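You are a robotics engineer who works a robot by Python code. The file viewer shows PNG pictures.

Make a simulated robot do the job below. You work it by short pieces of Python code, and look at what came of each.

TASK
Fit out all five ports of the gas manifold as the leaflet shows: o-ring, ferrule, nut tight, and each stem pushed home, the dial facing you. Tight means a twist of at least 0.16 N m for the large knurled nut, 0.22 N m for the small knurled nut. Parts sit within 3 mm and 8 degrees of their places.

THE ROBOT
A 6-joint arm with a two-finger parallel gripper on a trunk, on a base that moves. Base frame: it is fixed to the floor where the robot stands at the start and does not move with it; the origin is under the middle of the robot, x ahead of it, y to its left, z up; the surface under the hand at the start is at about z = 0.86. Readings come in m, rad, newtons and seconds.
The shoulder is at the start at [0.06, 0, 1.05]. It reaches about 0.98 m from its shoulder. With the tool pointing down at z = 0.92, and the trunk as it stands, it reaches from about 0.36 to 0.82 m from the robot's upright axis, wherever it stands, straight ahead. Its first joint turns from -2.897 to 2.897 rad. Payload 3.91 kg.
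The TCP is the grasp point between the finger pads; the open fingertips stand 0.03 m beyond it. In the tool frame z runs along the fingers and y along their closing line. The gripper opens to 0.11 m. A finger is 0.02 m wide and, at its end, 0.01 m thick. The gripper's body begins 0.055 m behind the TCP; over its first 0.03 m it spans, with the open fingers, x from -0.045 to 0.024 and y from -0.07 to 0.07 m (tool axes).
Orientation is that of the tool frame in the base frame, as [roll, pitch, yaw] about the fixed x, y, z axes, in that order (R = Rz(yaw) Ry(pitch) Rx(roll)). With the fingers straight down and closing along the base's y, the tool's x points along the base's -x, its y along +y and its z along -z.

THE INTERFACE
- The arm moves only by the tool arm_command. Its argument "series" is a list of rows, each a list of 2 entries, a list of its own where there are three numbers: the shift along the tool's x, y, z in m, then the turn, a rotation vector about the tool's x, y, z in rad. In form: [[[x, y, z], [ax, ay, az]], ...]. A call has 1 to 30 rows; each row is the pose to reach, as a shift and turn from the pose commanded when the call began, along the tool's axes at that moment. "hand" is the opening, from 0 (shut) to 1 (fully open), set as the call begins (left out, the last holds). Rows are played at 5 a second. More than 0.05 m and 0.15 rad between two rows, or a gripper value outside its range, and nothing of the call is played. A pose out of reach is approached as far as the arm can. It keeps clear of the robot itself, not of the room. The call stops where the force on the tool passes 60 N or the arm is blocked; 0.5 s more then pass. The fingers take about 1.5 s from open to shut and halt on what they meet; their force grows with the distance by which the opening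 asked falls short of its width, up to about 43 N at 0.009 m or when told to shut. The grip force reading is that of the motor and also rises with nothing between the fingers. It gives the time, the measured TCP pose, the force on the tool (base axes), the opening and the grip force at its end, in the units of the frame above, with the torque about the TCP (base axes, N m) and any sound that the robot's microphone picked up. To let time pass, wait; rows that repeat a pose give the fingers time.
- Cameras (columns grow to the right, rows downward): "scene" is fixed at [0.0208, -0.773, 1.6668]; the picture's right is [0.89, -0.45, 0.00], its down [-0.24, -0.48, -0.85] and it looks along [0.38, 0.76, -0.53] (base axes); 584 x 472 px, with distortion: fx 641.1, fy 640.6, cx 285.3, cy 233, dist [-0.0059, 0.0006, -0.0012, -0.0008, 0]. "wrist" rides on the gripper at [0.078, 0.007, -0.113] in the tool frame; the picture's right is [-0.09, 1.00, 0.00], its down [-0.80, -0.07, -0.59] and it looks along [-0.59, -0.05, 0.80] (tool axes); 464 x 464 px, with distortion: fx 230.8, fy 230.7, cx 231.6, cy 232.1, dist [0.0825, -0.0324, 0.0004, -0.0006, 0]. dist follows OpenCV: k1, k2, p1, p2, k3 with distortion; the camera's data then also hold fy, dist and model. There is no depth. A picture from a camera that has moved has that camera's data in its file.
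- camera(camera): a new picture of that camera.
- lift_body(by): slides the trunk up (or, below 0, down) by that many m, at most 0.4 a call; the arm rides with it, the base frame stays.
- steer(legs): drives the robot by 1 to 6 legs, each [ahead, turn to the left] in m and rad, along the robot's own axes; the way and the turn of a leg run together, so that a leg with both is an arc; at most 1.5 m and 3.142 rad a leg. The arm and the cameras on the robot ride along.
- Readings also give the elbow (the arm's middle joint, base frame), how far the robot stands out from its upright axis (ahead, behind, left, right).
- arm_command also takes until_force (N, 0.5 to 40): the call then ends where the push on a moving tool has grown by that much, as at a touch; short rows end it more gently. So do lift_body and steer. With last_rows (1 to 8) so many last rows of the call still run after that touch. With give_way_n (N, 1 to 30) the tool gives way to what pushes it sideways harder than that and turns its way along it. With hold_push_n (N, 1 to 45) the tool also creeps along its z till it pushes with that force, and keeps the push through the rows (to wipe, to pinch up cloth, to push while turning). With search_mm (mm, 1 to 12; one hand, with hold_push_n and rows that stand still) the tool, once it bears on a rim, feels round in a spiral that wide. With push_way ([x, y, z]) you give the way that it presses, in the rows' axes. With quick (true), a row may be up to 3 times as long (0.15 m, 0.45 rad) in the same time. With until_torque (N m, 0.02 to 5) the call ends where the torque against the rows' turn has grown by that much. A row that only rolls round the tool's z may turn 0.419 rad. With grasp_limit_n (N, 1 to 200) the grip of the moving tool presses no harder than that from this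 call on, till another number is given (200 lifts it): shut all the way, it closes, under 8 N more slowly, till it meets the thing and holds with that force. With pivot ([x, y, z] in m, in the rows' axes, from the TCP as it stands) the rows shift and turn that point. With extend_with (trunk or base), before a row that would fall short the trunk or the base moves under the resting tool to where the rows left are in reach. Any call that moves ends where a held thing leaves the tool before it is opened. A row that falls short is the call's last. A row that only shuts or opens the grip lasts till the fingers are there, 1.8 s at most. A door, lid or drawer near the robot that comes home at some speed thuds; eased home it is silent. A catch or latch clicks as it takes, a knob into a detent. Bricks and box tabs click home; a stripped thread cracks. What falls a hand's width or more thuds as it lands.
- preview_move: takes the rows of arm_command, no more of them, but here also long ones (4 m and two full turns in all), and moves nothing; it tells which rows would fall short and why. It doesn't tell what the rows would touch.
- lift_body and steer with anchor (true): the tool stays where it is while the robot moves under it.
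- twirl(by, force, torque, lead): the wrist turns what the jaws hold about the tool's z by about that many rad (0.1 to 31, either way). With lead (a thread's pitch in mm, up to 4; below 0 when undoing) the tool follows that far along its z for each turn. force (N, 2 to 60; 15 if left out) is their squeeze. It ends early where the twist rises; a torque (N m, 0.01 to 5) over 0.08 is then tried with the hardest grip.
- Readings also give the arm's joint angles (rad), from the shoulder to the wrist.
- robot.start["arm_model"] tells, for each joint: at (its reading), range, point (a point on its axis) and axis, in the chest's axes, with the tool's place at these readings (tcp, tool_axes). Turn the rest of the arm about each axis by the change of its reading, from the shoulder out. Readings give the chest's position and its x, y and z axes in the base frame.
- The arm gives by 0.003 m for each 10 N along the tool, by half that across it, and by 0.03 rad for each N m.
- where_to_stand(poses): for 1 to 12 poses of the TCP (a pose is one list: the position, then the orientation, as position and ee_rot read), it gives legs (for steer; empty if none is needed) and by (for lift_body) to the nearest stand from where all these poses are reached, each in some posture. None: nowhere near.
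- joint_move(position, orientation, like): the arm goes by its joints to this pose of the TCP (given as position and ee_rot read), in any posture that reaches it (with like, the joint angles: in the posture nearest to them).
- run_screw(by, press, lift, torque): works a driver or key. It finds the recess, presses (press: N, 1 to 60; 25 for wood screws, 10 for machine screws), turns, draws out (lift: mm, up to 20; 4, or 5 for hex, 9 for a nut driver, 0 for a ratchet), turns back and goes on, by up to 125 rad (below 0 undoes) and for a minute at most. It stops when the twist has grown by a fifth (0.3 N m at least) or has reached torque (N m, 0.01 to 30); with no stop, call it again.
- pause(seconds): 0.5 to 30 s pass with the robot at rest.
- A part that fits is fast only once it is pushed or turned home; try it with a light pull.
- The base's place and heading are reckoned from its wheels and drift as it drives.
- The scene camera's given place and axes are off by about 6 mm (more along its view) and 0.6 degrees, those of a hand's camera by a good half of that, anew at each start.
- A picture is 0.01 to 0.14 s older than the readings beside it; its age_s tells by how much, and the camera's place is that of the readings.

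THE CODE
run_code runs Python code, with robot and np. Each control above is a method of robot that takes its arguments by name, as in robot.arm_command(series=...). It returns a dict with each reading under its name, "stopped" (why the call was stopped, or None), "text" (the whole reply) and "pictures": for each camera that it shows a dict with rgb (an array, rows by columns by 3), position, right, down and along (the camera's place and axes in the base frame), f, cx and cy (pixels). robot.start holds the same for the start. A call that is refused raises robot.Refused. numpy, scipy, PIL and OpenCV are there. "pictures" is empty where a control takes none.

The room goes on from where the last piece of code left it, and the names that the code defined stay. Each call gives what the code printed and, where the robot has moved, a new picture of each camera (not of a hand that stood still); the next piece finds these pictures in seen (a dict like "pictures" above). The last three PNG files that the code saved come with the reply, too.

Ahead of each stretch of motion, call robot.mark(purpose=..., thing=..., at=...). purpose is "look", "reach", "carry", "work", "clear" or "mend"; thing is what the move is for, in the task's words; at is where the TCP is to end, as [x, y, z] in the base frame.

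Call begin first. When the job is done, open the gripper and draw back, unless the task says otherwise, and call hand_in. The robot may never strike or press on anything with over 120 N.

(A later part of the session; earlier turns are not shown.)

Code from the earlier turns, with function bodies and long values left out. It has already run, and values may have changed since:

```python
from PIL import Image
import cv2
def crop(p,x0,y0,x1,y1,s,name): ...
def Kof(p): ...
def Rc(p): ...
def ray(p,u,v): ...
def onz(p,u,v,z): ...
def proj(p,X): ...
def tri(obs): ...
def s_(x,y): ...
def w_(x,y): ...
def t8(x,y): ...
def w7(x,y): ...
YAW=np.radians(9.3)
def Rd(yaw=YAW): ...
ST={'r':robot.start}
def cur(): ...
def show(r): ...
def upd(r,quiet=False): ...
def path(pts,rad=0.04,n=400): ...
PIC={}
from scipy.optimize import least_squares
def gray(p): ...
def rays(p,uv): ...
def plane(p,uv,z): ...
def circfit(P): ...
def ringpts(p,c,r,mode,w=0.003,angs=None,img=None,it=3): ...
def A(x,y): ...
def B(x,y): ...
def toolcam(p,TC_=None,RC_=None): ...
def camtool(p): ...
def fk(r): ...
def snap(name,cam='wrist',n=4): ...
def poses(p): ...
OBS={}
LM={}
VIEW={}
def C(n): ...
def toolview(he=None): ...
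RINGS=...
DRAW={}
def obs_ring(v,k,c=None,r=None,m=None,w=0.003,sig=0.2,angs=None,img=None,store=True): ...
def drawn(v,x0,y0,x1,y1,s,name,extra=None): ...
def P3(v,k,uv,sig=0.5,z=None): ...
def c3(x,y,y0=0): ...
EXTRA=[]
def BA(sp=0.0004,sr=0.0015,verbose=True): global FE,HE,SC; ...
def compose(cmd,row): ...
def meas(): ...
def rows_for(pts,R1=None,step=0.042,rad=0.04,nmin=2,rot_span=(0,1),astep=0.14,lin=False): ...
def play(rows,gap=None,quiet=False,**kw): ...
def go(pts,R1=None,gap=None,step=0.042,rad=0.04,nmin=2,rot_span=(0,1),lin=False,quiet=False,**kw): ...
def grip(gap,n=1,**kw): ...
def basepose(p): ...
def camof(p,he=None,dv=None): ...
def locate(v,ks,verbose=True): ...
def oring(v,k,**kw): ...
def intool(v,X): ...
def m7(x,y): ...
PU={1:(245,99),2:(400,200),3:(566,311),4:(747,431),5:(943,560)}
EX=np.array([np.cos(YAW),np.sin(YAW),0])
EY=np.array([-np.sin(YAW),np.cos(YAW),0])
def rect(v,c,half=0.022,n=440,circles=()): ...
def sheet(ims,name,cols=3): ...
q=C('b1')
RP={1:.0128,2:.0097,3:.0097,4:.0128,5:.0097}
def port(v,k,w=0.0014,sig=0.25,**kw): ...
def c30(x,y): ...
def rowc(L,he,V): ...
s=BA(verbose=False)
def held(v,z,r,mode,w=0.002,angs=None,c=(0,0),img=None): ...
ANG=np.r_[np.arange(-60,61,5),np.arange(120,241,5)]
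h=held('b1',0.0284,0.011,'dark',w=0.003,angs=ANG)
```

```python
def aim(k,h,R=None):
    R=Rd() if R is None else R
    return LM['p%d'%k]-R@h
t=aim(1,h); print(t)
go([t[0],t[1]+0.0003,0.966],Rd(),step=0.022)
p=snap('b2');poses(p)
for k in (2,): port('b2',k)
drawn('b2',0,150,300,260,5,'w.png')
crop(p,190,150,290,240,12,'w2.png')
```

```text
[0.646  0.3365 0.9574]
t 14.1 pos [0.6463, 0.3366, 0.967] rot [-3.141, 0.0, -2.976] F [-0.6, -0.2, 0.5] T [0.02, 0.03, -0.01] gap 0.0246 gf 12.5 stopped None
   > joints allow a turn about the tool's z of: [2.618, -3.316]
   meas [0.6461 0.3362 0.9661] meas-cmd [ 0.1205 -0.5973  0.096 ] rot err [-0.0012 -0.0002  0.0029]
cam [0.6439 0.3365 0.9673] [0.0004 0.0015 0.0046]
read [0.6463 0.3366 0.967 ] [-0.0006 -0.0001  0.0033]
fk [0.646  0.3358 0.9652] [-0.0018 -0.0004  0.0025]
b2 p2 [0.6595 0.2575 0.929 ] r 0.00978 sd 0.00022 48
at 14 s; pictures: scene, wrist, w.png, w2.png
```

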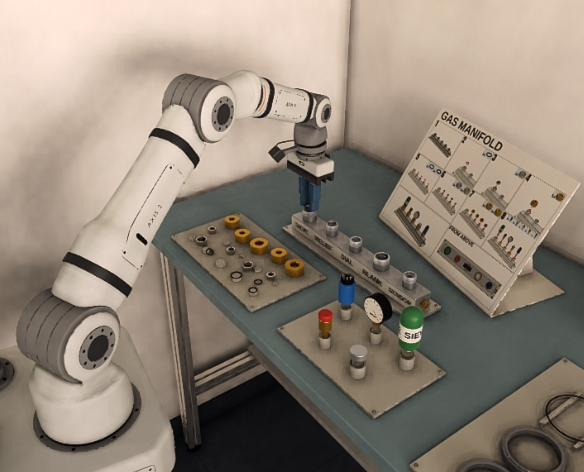

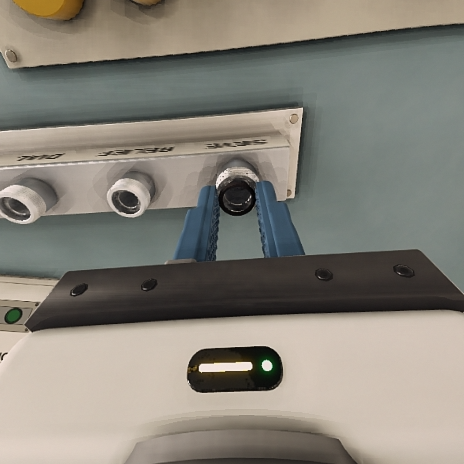

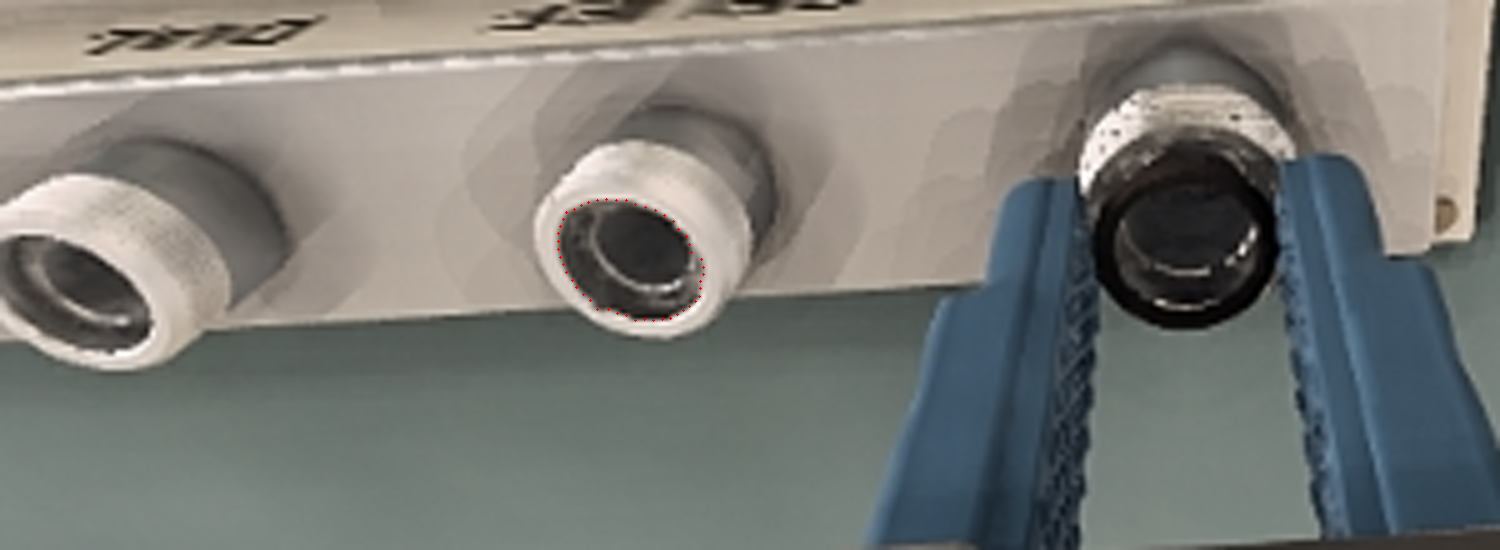

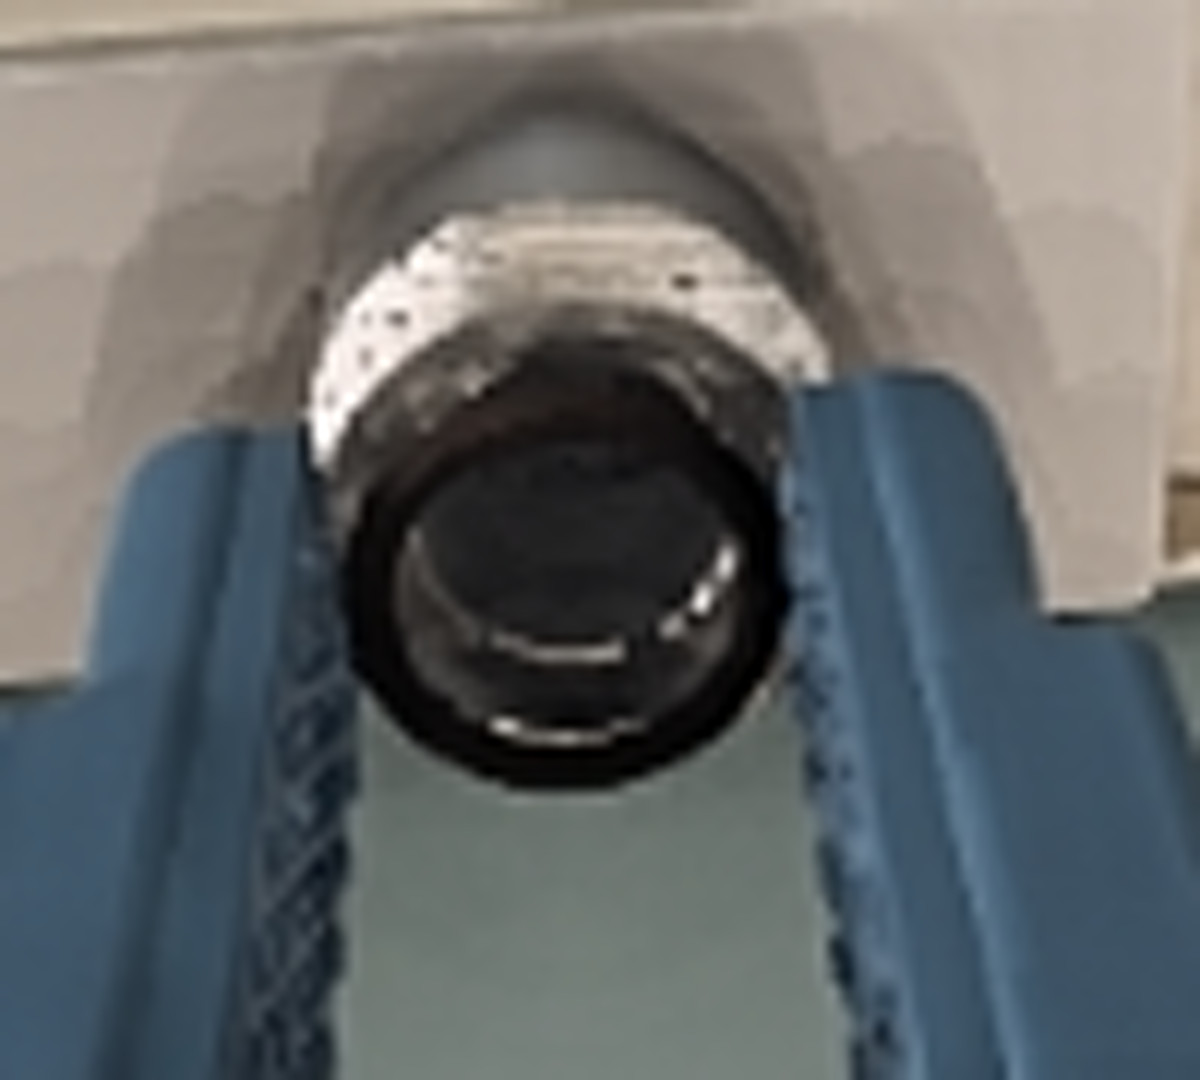

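```python
def rectg(v,c,half,res=0.0001):
    q=C(v); n=int(round(2*half/res))+1; t=np.linspace(-half,half,n); a,b=np.meshgrid(t,t)
    X=np.array(c)+a.ravel()[:,None]*EX+b.ravel()[:,None]*EY
    U=proj(q,X).reshape(n,n,2).astype(np.float32)
    return cv2.remap(gray(q).astype(np.float32),U[...,0],U[...,1],cv2.INTER_CUBIC)
def track(v,k,ref,half=0.0055,srch=0.002,sig=0.3,minc=0.6):
    X0=onz(C(ref),*OBS[ref,k][0],LM[k][2])
    T=rectg(ref,X0,half); I=rectg(v,X0,half+srch)
    m=cv2.matchTemplate(I,T,cv2.TM_CCOEFF_NORMED); j,i=np.unravel_index(m.argmax(),m.shape); n=(m.shape[0]-1)/2
    X=X0+(i-n)*1e-4*EX+(j-n)*1e-4*EY
    ok=m.max()>minc and 0<i<2*n and 0<j<2*n
    print(v,k,'shift mm',(i-n)/10,(j-n)/10,'ncc',round(float(m.max()),2),'' if ok else 'REJ')
    if ok: OBS[v,k]=(proj(C(v),X)[0],sig)
    return ok
track('b2','mscrew FL','b1'); track('b2','parts screw BR','b1'); 
port('b2',3,angs=np.arange(-60,200,7.5),sig=0.4)
s=BA(verbose=False)
print(LM['p1'],VIEW['b2'],C('b2')['tt'],intool('b2',LM['p1']))
h=held('b1',0.0284,0.0097,'down')
q=C('b2'); print('held ring in base',q['tt']+q['tR']@h,'error',q['tt']+q['tR']@h-LM['p1'])
an=np.radians(np.arange(0,360,5)); circ=lambda c,r: np.array(c)+r*np.c_[np.cos(an),np.sin(an),0*an]
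drawn('b2',190,150,290,240,12,'w2.png',extra=[proj(q,circ(LM['p1'],0.0129)),proj(q,circ(LM['p1'],0.0155))])
```

```text
b2 mscrew FL shift mm 0.3 0.4 ncc 0.9 
b2 parts screw BR shift mm 0.0 -0.2 ncc 0.91 
b2 p3 [0.6717 0.1787 0.929 ] r 0.00969 sd 0.00018 35
rms 0.4157795879974708 HE [-0.003  -0.0027  0.0024  0.0042 -0.0032  0.0032] +- [0.0004 0.0003 0.0004 0.0015 0.0021 0.0016] e 0.000968809945941446 SC [-0.0069 -0.0036 -0.0017  0.0018  0.0002 -0.0114]
[0.6468 0.3365 0.9292] [-0.0001  0.     -0.0002 -0.0001  0.0001 -0.0001] [0.6455 0.3362 0.9659] [-0.0014  0.0001  0.0367]
held b1 [-0.0007 -0.0002  0.0284] r 0.00966 sd 0.00012 48
held ring in base [0.6462 0.3361 0.9375] error [-0.0007 -0.0004  0.0083]
at 14 s; pictures: w2.png
```

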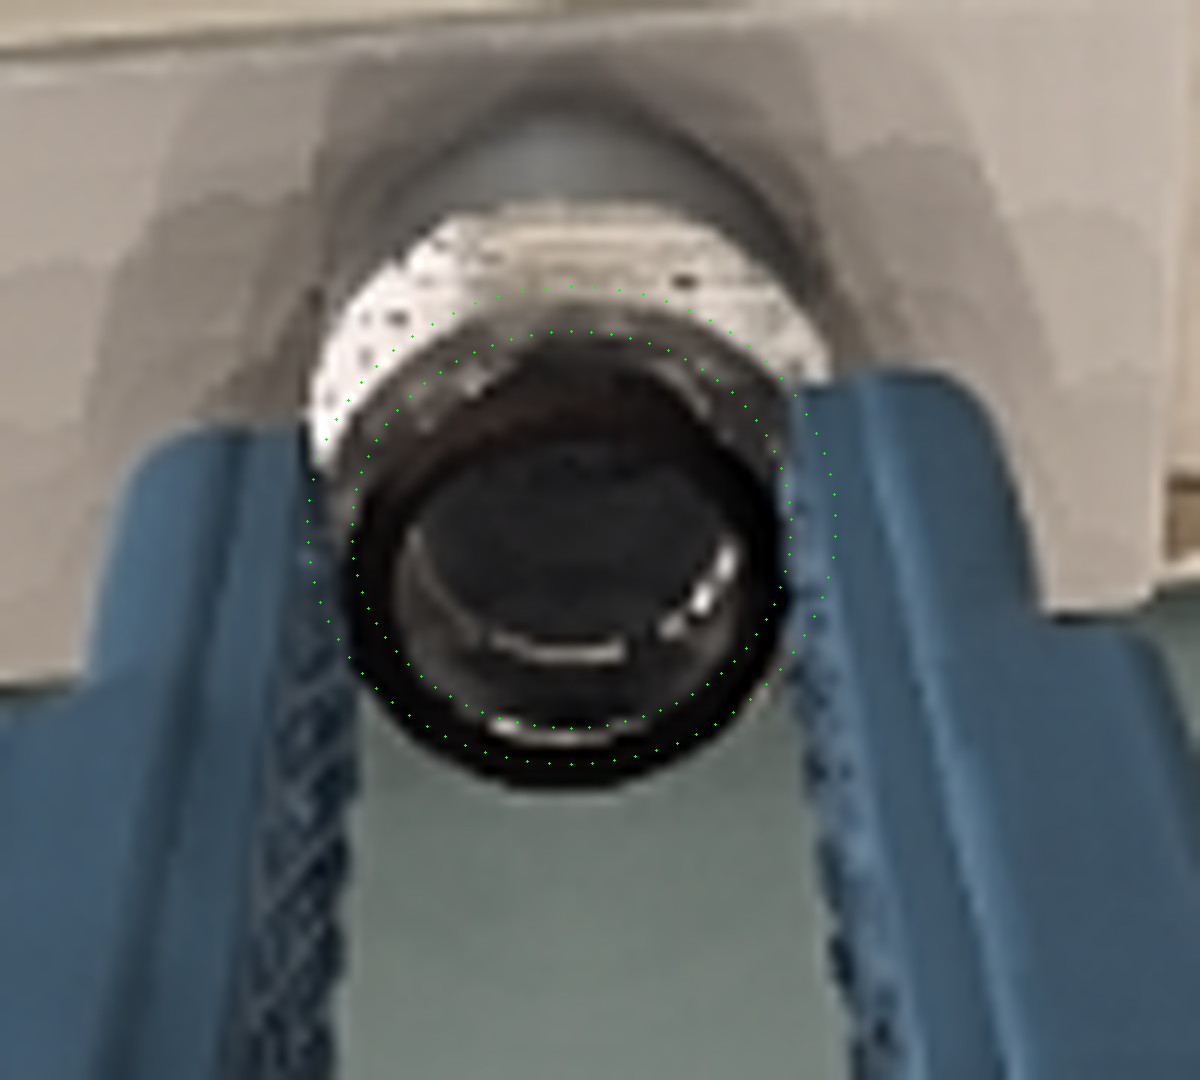

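```python
def descend(dxy,dz,step=0.001,force=2.0,first=None,**kw):
    """lateral correction in the first rows, then straight down till a touch"""
    p0,R0=ST['cmd']; rows=[]; z=0.0
    zs=list(first or [])
    z=zs[-1] if zs else 0
    while z<dz-1e-9 and len(zs)<30:
        z=min(dz,z+step); zs.append(z)
    for i,z in enumerate(zs):
        f=min(1,(i+1)/2); d=np.array([dxy[0]*f,dxy[1]*f,-z])
        rows.append([list(map(float,R0.T@d)),[0,0,0]])
    r=play(rows,until_force=force,**kw)
    if r['stopped']:
        m=ST['cmd'][0]; ST['cmd']=(np.array([p0[0]+dxy[0],p0[1]+dxy[1],m[2]]),R0)
    return r
descend([0.0006,0.0004],0.011,first=[0.002,0.004])
p=snap('b3');poses(p)
track('b3','mscrew FL','b1'); track('b3','parts screw BR','b1'); port('b3',2)
locate('b3',['mscrew FL','parts screw BR','p2'])
q=C('b3'); print('error',q['tt']+q['tR']@h-LM['p1'])
drawn('b3',190,150,290,240,12,'w2.png',extra=[proj(q,circ(LM['p1'],0.0129)),proj(q,circ(LM['p1'],0.0155))])
```

```text
t 15.9 pos [0.6475, 0.3381, 0.96] rot [3.141, 0.0, -2.976] F [-0.5, -1.1, 1.0] T [0.02, 0.01, -0.01] gap 0.0246 gf 13.0 stopped stopped in row 7: the force on the tool changed by as much as was asked; the commanded pose now lies on the row's line, as far along as the tool got
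   > joints allow a turn about the tool's z of: [2.618, -3.316]
   > stopped in row 7: the force on the tool changed by as much as was asked; the commanded pose now lies on the row's line, as far along as the tool got
   meas [0.6473 0.3373 0.9601] meas-cmd [0. 0. 0.] rot err [-0.     -0.0011  0.0029]
cam [0.6466 0.3383 0.9602] [0.     0.0005 0.0053]
read [0.6475 0.3381 0.96  ] [0.0006 0.0001 0.0033]
fk [0.6472 0.3365 0.9601] [-0.0007 -0.0022  0.0026]
b3 mscrew FL shift mm 0.8 0.3 ncc 0.92 
b3 parts screw BR shift mm 2.0 2.0 ncc -0.08 REJ
b3 p2 [0.66   0.258  0.9292] r 0.00971 sd 0.00027 48
Traceback (most recent call last):
  File "code21", line 19, in <module>
    locate('b3',['mscrew FL','parts screw BR','p2'])
    ~~~~~~^^^^^^^^^^^^^^^^^^^^^^^^^^^^^^^^^^^^^^^^^^
  File "code13", line 4, in locate
    o=[(k,)+OBS[v,k] for k in ks]
            ~~~^^^^^
KeyError: ('b3', 'parts screw BR')
at 16 s; pictures: scene, wrist
```

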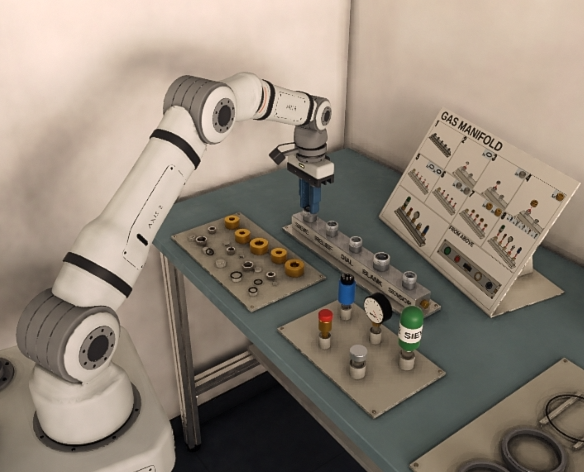

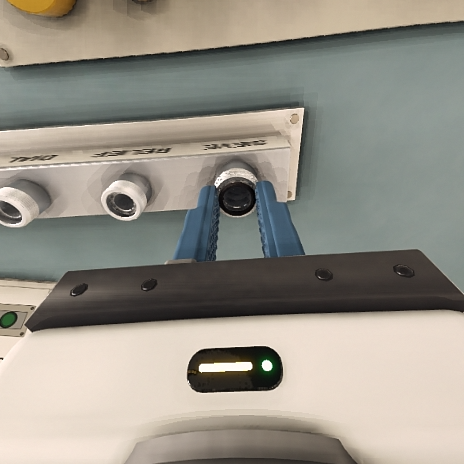

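```python
def locate(v,ks=None,verbose=True):
    if ks is None: ks=[k for vv,k in OBS if vv==v]
    o=[(k,)+OBS[v,k] for k in ks if (v,k) in OBS]
    def f(d):
        U=proj(camof(PIC[v],None,d),[LM[k] for k,_,_ in o])
        return np.r_[((U-np.array([u for _,u,_ in o]))/np.array([s for _,_,s in o])[:,None]).ravel(),d[:3]/0.0005,d[3:]/0.0012]
    r=least_squares(f,np.zeros(6),x_scale=0.001); VIEW[v]=r.x
    if verbose: print(v,'corr',r.x,'tcp',C(v)['tt'],'res',np.round(r.fun[:-6],1))
EXTRA.append(lambda L,he,V:(camof(PIC['b3'],he,V['b3'])['tt'][2]-0.03-L['p1'][2])/0.0003)
s=BA(verbose=False)
h=held('b1',0.0284,0.0097,'down')
q=C('b3'); print(LM['p1'],q['tt'],'error',q['tt']+q['tR']@h-LM['p1'])
drawn('b3',190,150,290,240,12,'w2.png',extra=[proj(q,circ(LM['p1'],0.0129)),proj(q,circ(LM['p1'],0.0155))])
```

```text
rms 0.42257295165672815 HE [-0.0028 -0.0027  0.0023  0.0042 -0.0041  0.0028] +- [0.0003 0.0003 0.0004 0.0015 0.002  0.0015] e 0.001011451579483249 SC [-0.0076 -0.0038 -0.0021  0.0017 -0.0014 -0.0109]
held b1 [-0.0007 -0.0002  0.0284] r 0.00967 sd 0.00012 48
[0.6468 0.3366 0.9298] [0.6467 0.3371 0.9599] error [0.0007 0.0004 0.0018]
at 16 s; pictures: w2.png
```

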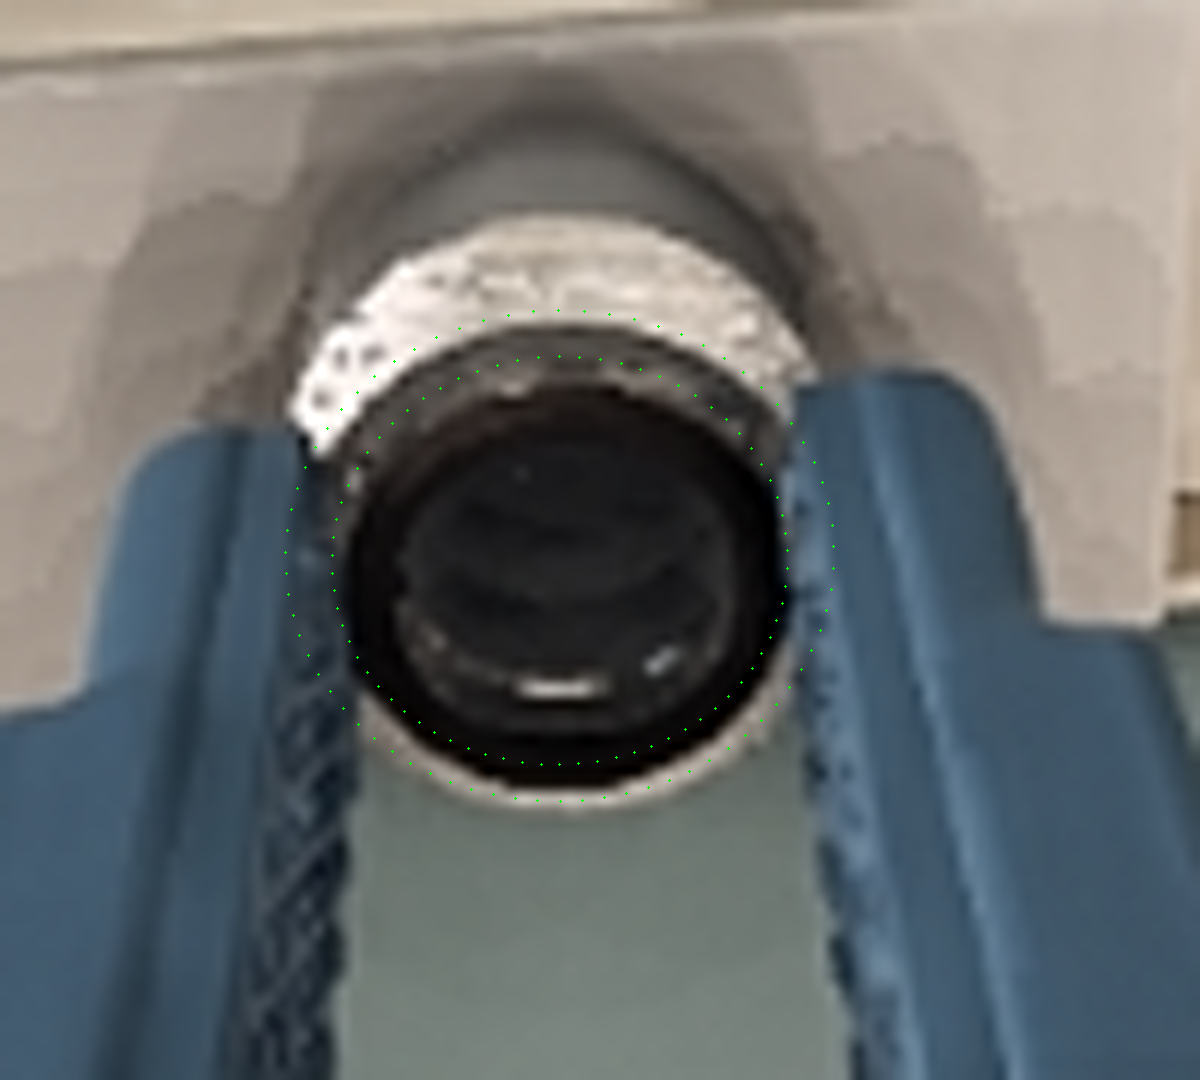

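```python
robot.mark(purpose='clear',thing='large o-ring',at=list(map(float,ST['cmd'][0])))
grip(0.034)
p=snap('b4')
crop(p,190,150,290,240,12,'w2.png')
```

```text
t 16.5 pos [0.6477, 0.3382, 0.9595] rot [3.141, 0.0, -2.976] F [0.2, 0.2, -0.1] T [0.01, 0.02, 0.03] gap 0.0338 gf 0.1 stopped None
   > mean force: [-0.11, 0.15, 0.65]
   > joints allow a turn about the tool's z of: [2.618, -3.316]
   meas [0.6474 0.3375 0.959 ] meas-cmd [ 0.7342  0.3331 -1.0257] rot err [0.0002 0.0004 0.0035]
at 17 s; pictures: scene, wrist, w2.png
```

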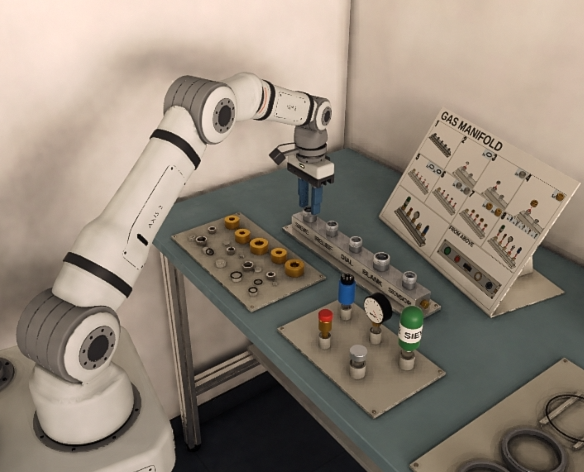

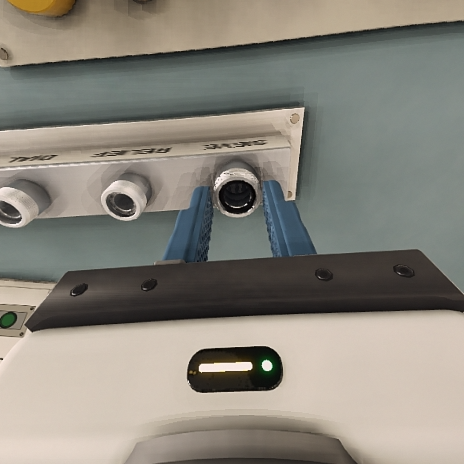

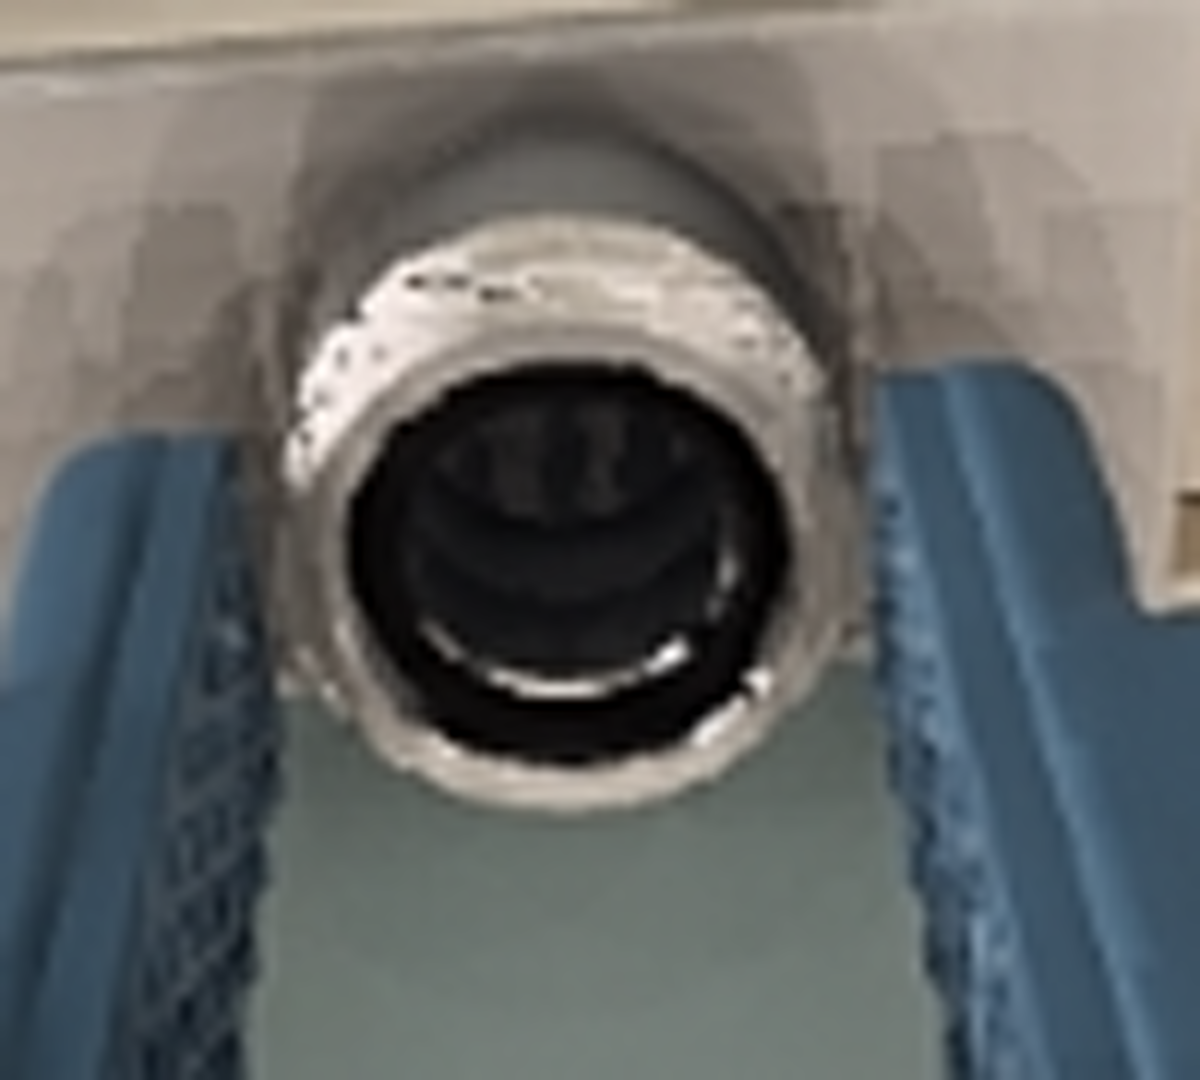

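```python
def bright(v,x0,y0,x1,y1,s,g=0.45):
    im=np.mean(PIC[v]['raw'],0)[y0:y1,x0:x1]
    im=(np.clip(im/255,0,1)**g*255).astype(np.uint8)
    return cv2.resize(im,None,fx=s,fy=s,interpolation=cv2.INTER_CUBIC)
sheet([bright(v,207,165,267,225,11) for v in('b3','b4')],'w.png',2)
track('b4','mscrew FL','b1'); port('b4',2); port('b4',1)
s=BA(verbose=False); print(LM['p1'],C('b4')['tt'],C('b3')['tt'])
sheet([rect('b4',LM['p1'],n=600,circles=(0.0128,0.0155)),rect('b4',LM['p2'],n=600,circles=(0.0097,0.0124))],'m.png',2)
```

```text
b4 mscrew FL shift mm 0.1 0.5 ncc 0.87 
b4 p2 [0.6591 0.2589 0.9297] r 0.00967 sd 0.0003 48
b4 p1 [0.6468 0.3375 0.9298] r 0.01279 sd 0.00029 48
rms 0.429606919919683 HE [-0.0028 -0.0027  0.0023  0.0041 -0.0043  0.0025] +- [0.0003 0.0003 0.0004 0.0015 0.002  0.0015] e 0.0010044263716990204 SC [-0.0073 -0.0039 -0.0022  0.0018 -0.0014 -0.0106]
[0.6469 0.3369 0.9297] [0.6471 0.3371 0.9592] [0.6468 0.3373 0.9598]
at 17 s; pictures: w.png, m.png
```

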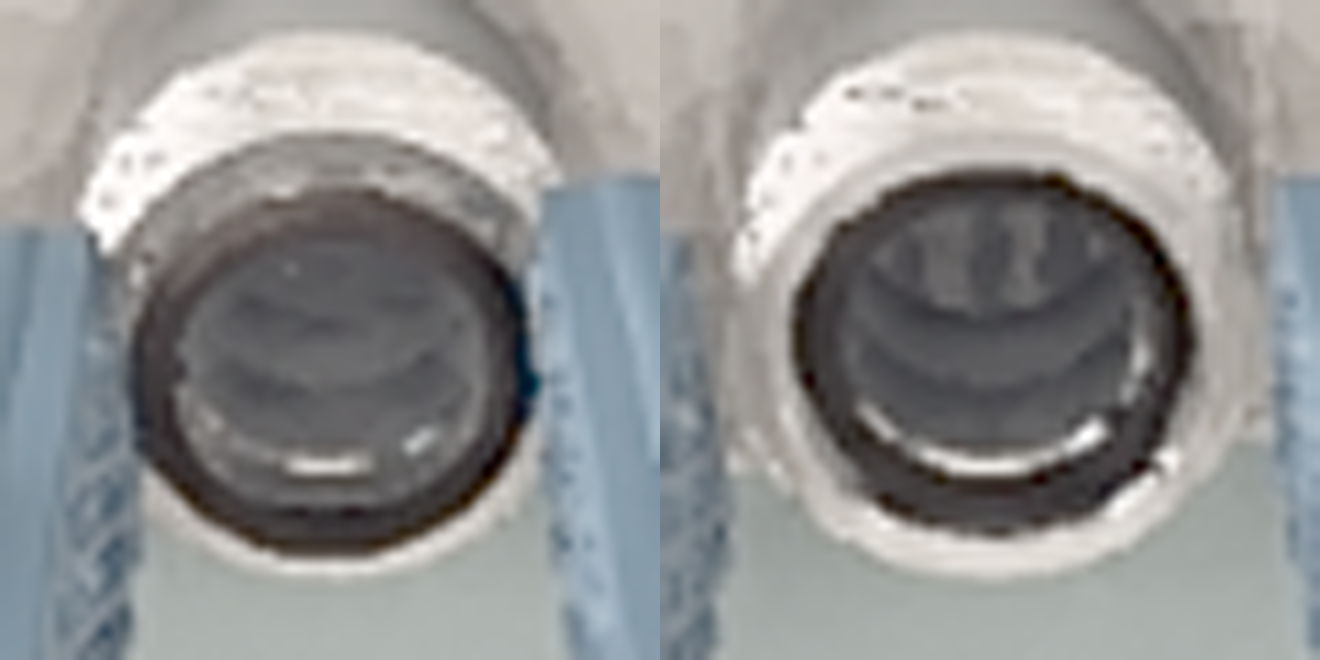

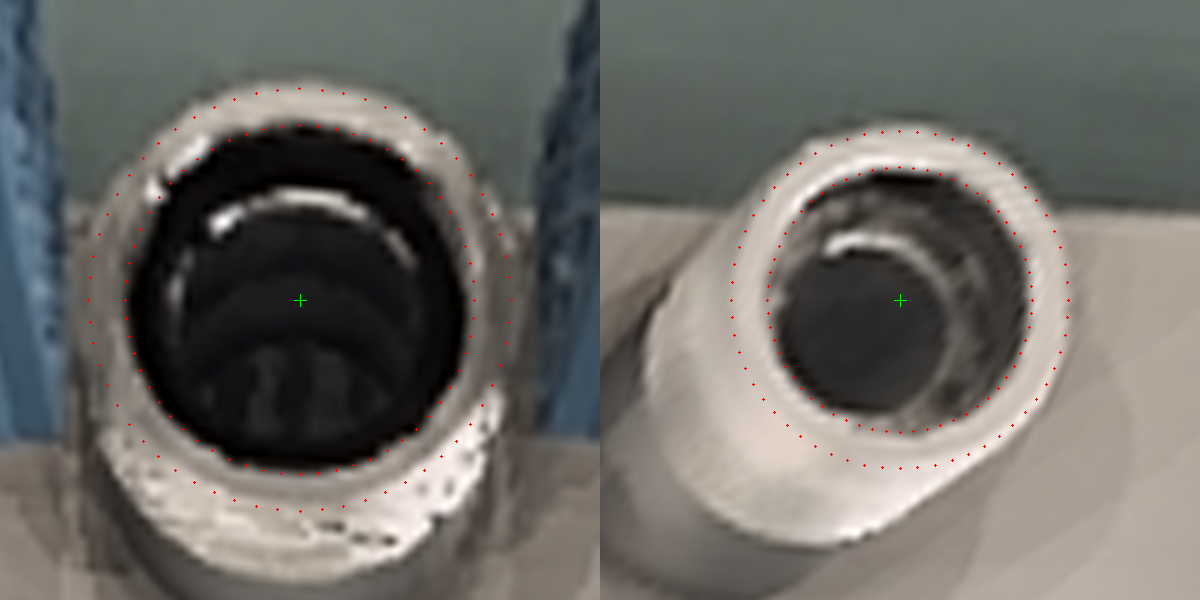

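```python
def topmap(v,c,hx,hy,z,res=0.00025):
    q=C(v); a,b=np.meshgrid(np.arange(-hy,hy,res),np.arange(-hx,hx,res))
    X=np.array([c[0],c[1],z])+(-b.ravel())[:,None]*EX+(-a.ravel())[:,None]*EY
    U=proj(q,X).reshape(*a.shape,2).astype(np.float32)
    im=cv2.remap(q['rgb'],U[...,0],U[...,1],cv2.INTER_CUBIC)
    f=lambda P:np.array([(hy-(np.array(P[:2])-c[:2])@EY[:2])/res,(hx-(np.array(P[:2])-c[:2])@EX[:2])/res])
    g=lambda u,w:np.array([c[0],c[1],z])+(hy-u*res)*EY+(hx-w*res)*EX
    return im,f,g
def fingers(c,yaw,gap):
    ex=np.array([np.cos(yaw),np.sin(yaw)]); ey=np.array([-np.sin(yaw),np.cos(yaw)])
    return [[np.array(c[:2])+a*0.01*ex+s*(gap/2+b*0.01)*ey for a,b in((-1,0),(1,0),(1,1),(-1,1))] for s in(-1,1)]
TCEN=np.array([0.473,0.32,0])
im,f,g=topmap('a1',TCEN,0.1,0.175,0.876)
im2,f2,g2=topmap('a2',TCEN,0.1,0.175,0.875)
for F in fingers(LM['fL2'],YAW+np.radians(-50),0.033): cv2.polylines(im2,[np.int32([f(P) for P in F])],True,(255,0,0),1)
Image.fromarray(im).save('w.png'); Image.fromarray(im2).save('w2.png')
```

```text
at 17 s; pictures: w.png, w2.png
```

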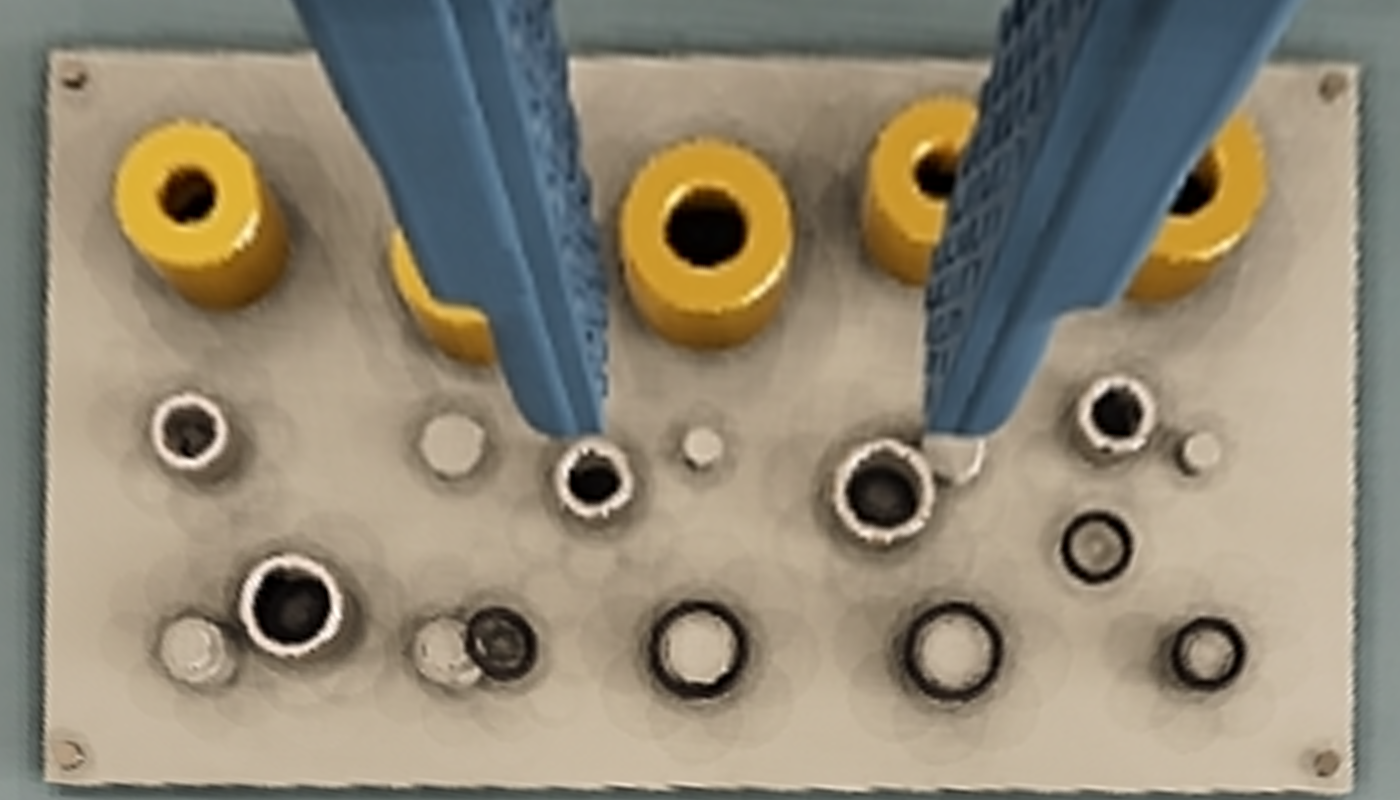

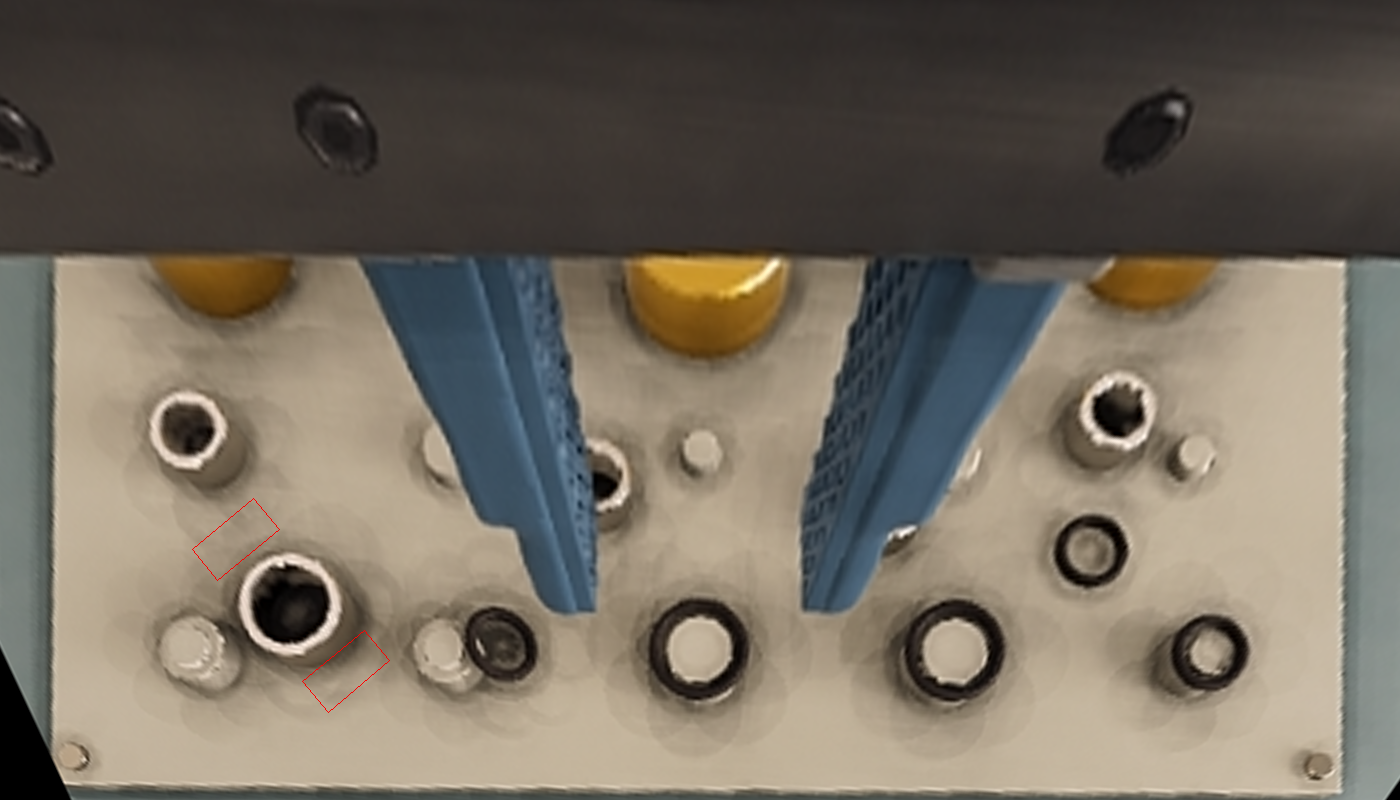

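```python
f_=LM['fL2']; Y1=YAW-np.radians(42)
robot.mark(purpose='reach',thing='large ferrule',at=[float(f_[0]),float(f_[1]),0.9])
c=ST['cmd'][0].copy()
go([c+[0,0,0.05],[f_[0],f_[1],1.0],[f_[0],f_[1],0.935]],Rd(Y1),rad=0.06,rot_span=(0.08,0.85))
p=snap('c1');poses(p)
for k in('fL2','fS3'): obs_ring('c1',k)
oring('c1','oL1'); track('c1','parts screw FL','a2')
drawn('c1',0,0,464,280,3,'w.png')
```

```text
t 19.3 pos [0.4058, 0.4125, 0.9329] rot [-3.138, 0.002, 2.571] F [0.7, -0.6, -0.7] T [0.0, -0.03, -0.02] gap 0.0338 gf 0.0 stopped None
   > joints allow a turn about the tool's z of: [1.571, -4.363]
   meas [0.4058 0.4121 0.933 ] meas-cmd [-0.0234 -0.5262 -2.    ] rot err [-0.0036  0.0001 -0.    ]
cam [0.4055 0.4142 0.9339] [-0.0017 -0.002  -0.7319]
read [0.4058 0.4125 0.9329] [-0.004  -0.0013 -0.7329]
fk [0.4057 0.4117 0.9331] [-0.0029 -0.0013 -0.7332]
c1 fL2 [0.4053 0.4146 0.8761] r 0.01151 sd 0.00061 48
c1 fS3 [0.4449 0.4461 0.8755] r 0.0081 sd 0.00037 48
c1 oL1 [0.4216 0.249  0.8751] r 0.01262 sd 0.0008 45
c1 parts screw FL shift mm 2.0 2.0 ncc 0.35 REJ
at 19 s; pictures: scene, wrist, w.png
```

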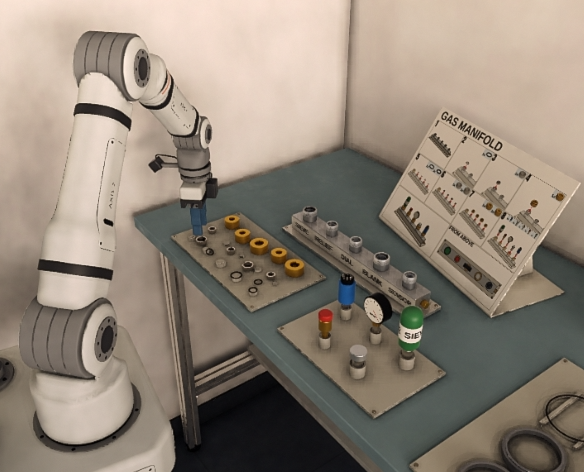

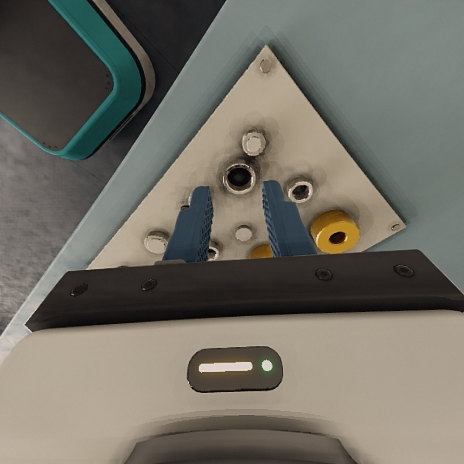

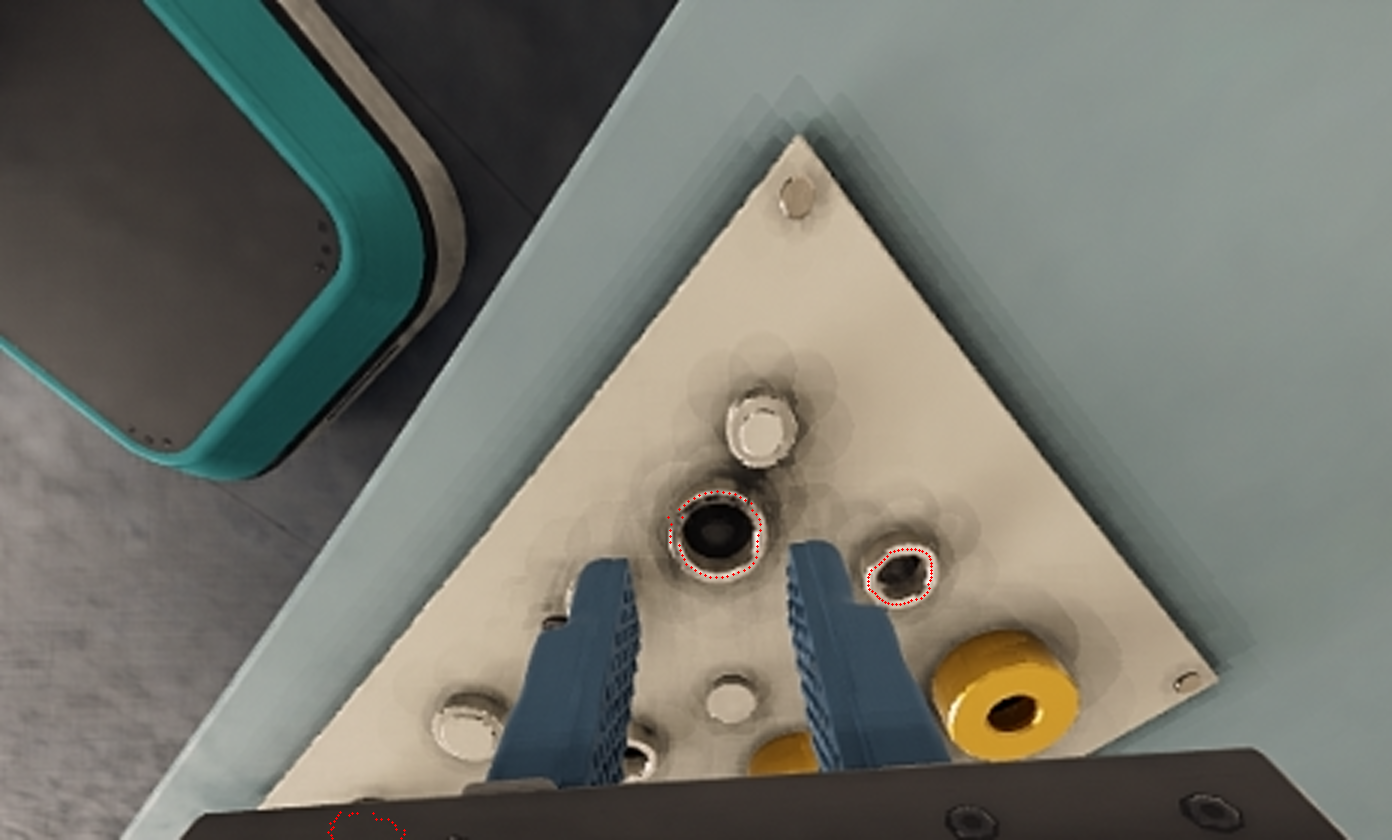

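```python
del OBS['c1','oL1']; del DRAW['c1']['oL1']
track('c1','parts screw FL','a2',srch=0.004); 
P3('c1','parts screw BL',c3(1186,681),.5)
print(onz(C('c1'),*c3(797,198),LM['parts screw FL'][2])-LM['parts screw FL'],onz(C('c1'),*c3(1186,681),LM['parts screw BL'][2])-LM['parts screw BL'])
s=BA(verbose=False); print(VIEW['c1'],LM['fL2'],intool('c1',LM['fL2']),LM['p1'])
drawn('c1',200,120,330,220,10,'w.png')
```

```text
c1 parts screw FL shift mm 2.8 2.8 ncc 0.41 REJ
[0.0004 0.0004 0.    ] [0.0003 0.0003 0.    ]
rms 0.460148935496517 HE [-0.0028 -0.0027  0.0024  0.0046 -0.0047  0.002 ] +- [0.0003 0.0003 0.0004 0.0015 0.002  0.0014] e 0.0009966948314394663 SC [-0.0076 -0.0043 -0.0024  0.0017 -0.0021 -0.0104]
[ 0.0003 -0.0005  0.     -0.0006  0.0001  0.0005] [0.4062 0.4136 0.8747] [0.0007 0.0017 0.0585] [0.6469 0.3369 0.9297]
at 19 s; pictures: w.png
```

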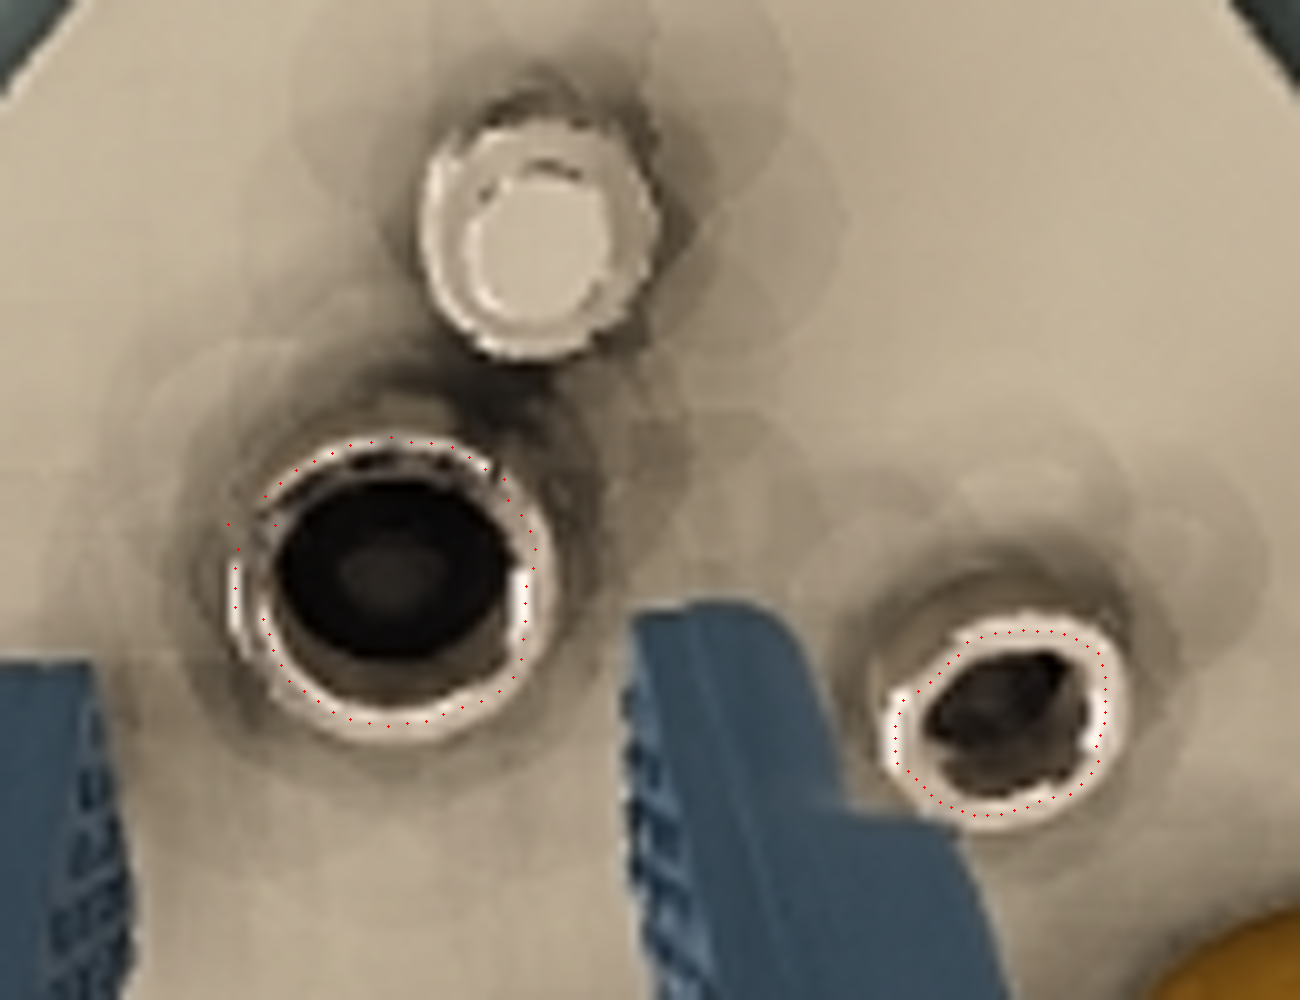

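```python
OBS['c1','fL2']=(np.array([200+392.5/10-.5,120+589.5/10-.5]),0.3)
P3('c1','parts screw FL',c3(797,198),.4)
s=BA(verbose=False); q=C('c1'); e=LM['fL2']-q['tt']; print(LM['fL2'],e)
c=ST['cmd'][0].copy()
go([c[0]+e[0],c[1]+e[1],0.9010],step=0.016)
p=snap('c2');poses(p)
grip(0.021)
p=snap('c3')
sheet([bright(v,197,155,277,235,8,0.8) for v in('c2','c3')],'w.png',2)
```

```text
rms 0.45930832566022795 HE [-0.0028 -0.0026  0.0023  0.005  -0.0046  0.0025] +- [0.0003 0.0003 0.0004 0.0014 0.002  0.0014] e 0.0009992358532577527 SC [-0.0077 -0.0041 -0.0026  0.0017 -0.0021 -0.0106]
[0.4064 0.4136 0.8747] [ 0.0007  0.0015 -0.0588]
t 20.4 pos [0.4078, 0.4129, 0.9005] rot [-3.138, 0.002, 2.571] F [-0.7, -0.5, -0.2] T [0.0, 0.0, 0.01] gap 0.0338 gf 0.0 stopped None
   > joints allow a turn about the tool's z of: [1.571, -4.363]
   meas [0.4072 0.4128 0.9003] meas-cmd [ 0.69   -1.2803 -0.727 ] rot err [-0.0044  0.0008  0.    ]
cam [0.4073 0.4143 0.9004] [-0.0016 -0.0018 -0.7322]
read [0.4078 0.4129 0.9005] [-0.004  -0.0013 -0.7329]
fk [0.4066 0.4127 0.9   ] [-0.005  -0.0004 -0.7331]
t 21.0 pos [0.4081, 0.4131, 0.9] rot [-3.138, 0.002, 2.571] F [-0.3, 0.0, 0.3] T [0.02, 0.04, -0.02] gap 0.0247 gf 16.6 stopped None
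   > mean force: [-0.02, -0.04, 0.0]
   > joints allow a turn about the tool's z of: [1.571, -4.363]
   meas [0.4076 0.4132 0.9   ] meas-cmd [ 1.0826 -0.8903 -1.0204] rot err [-0.004   0.0005  0.    ]
at 21 s; pictures: scene, wrist, w.png
```

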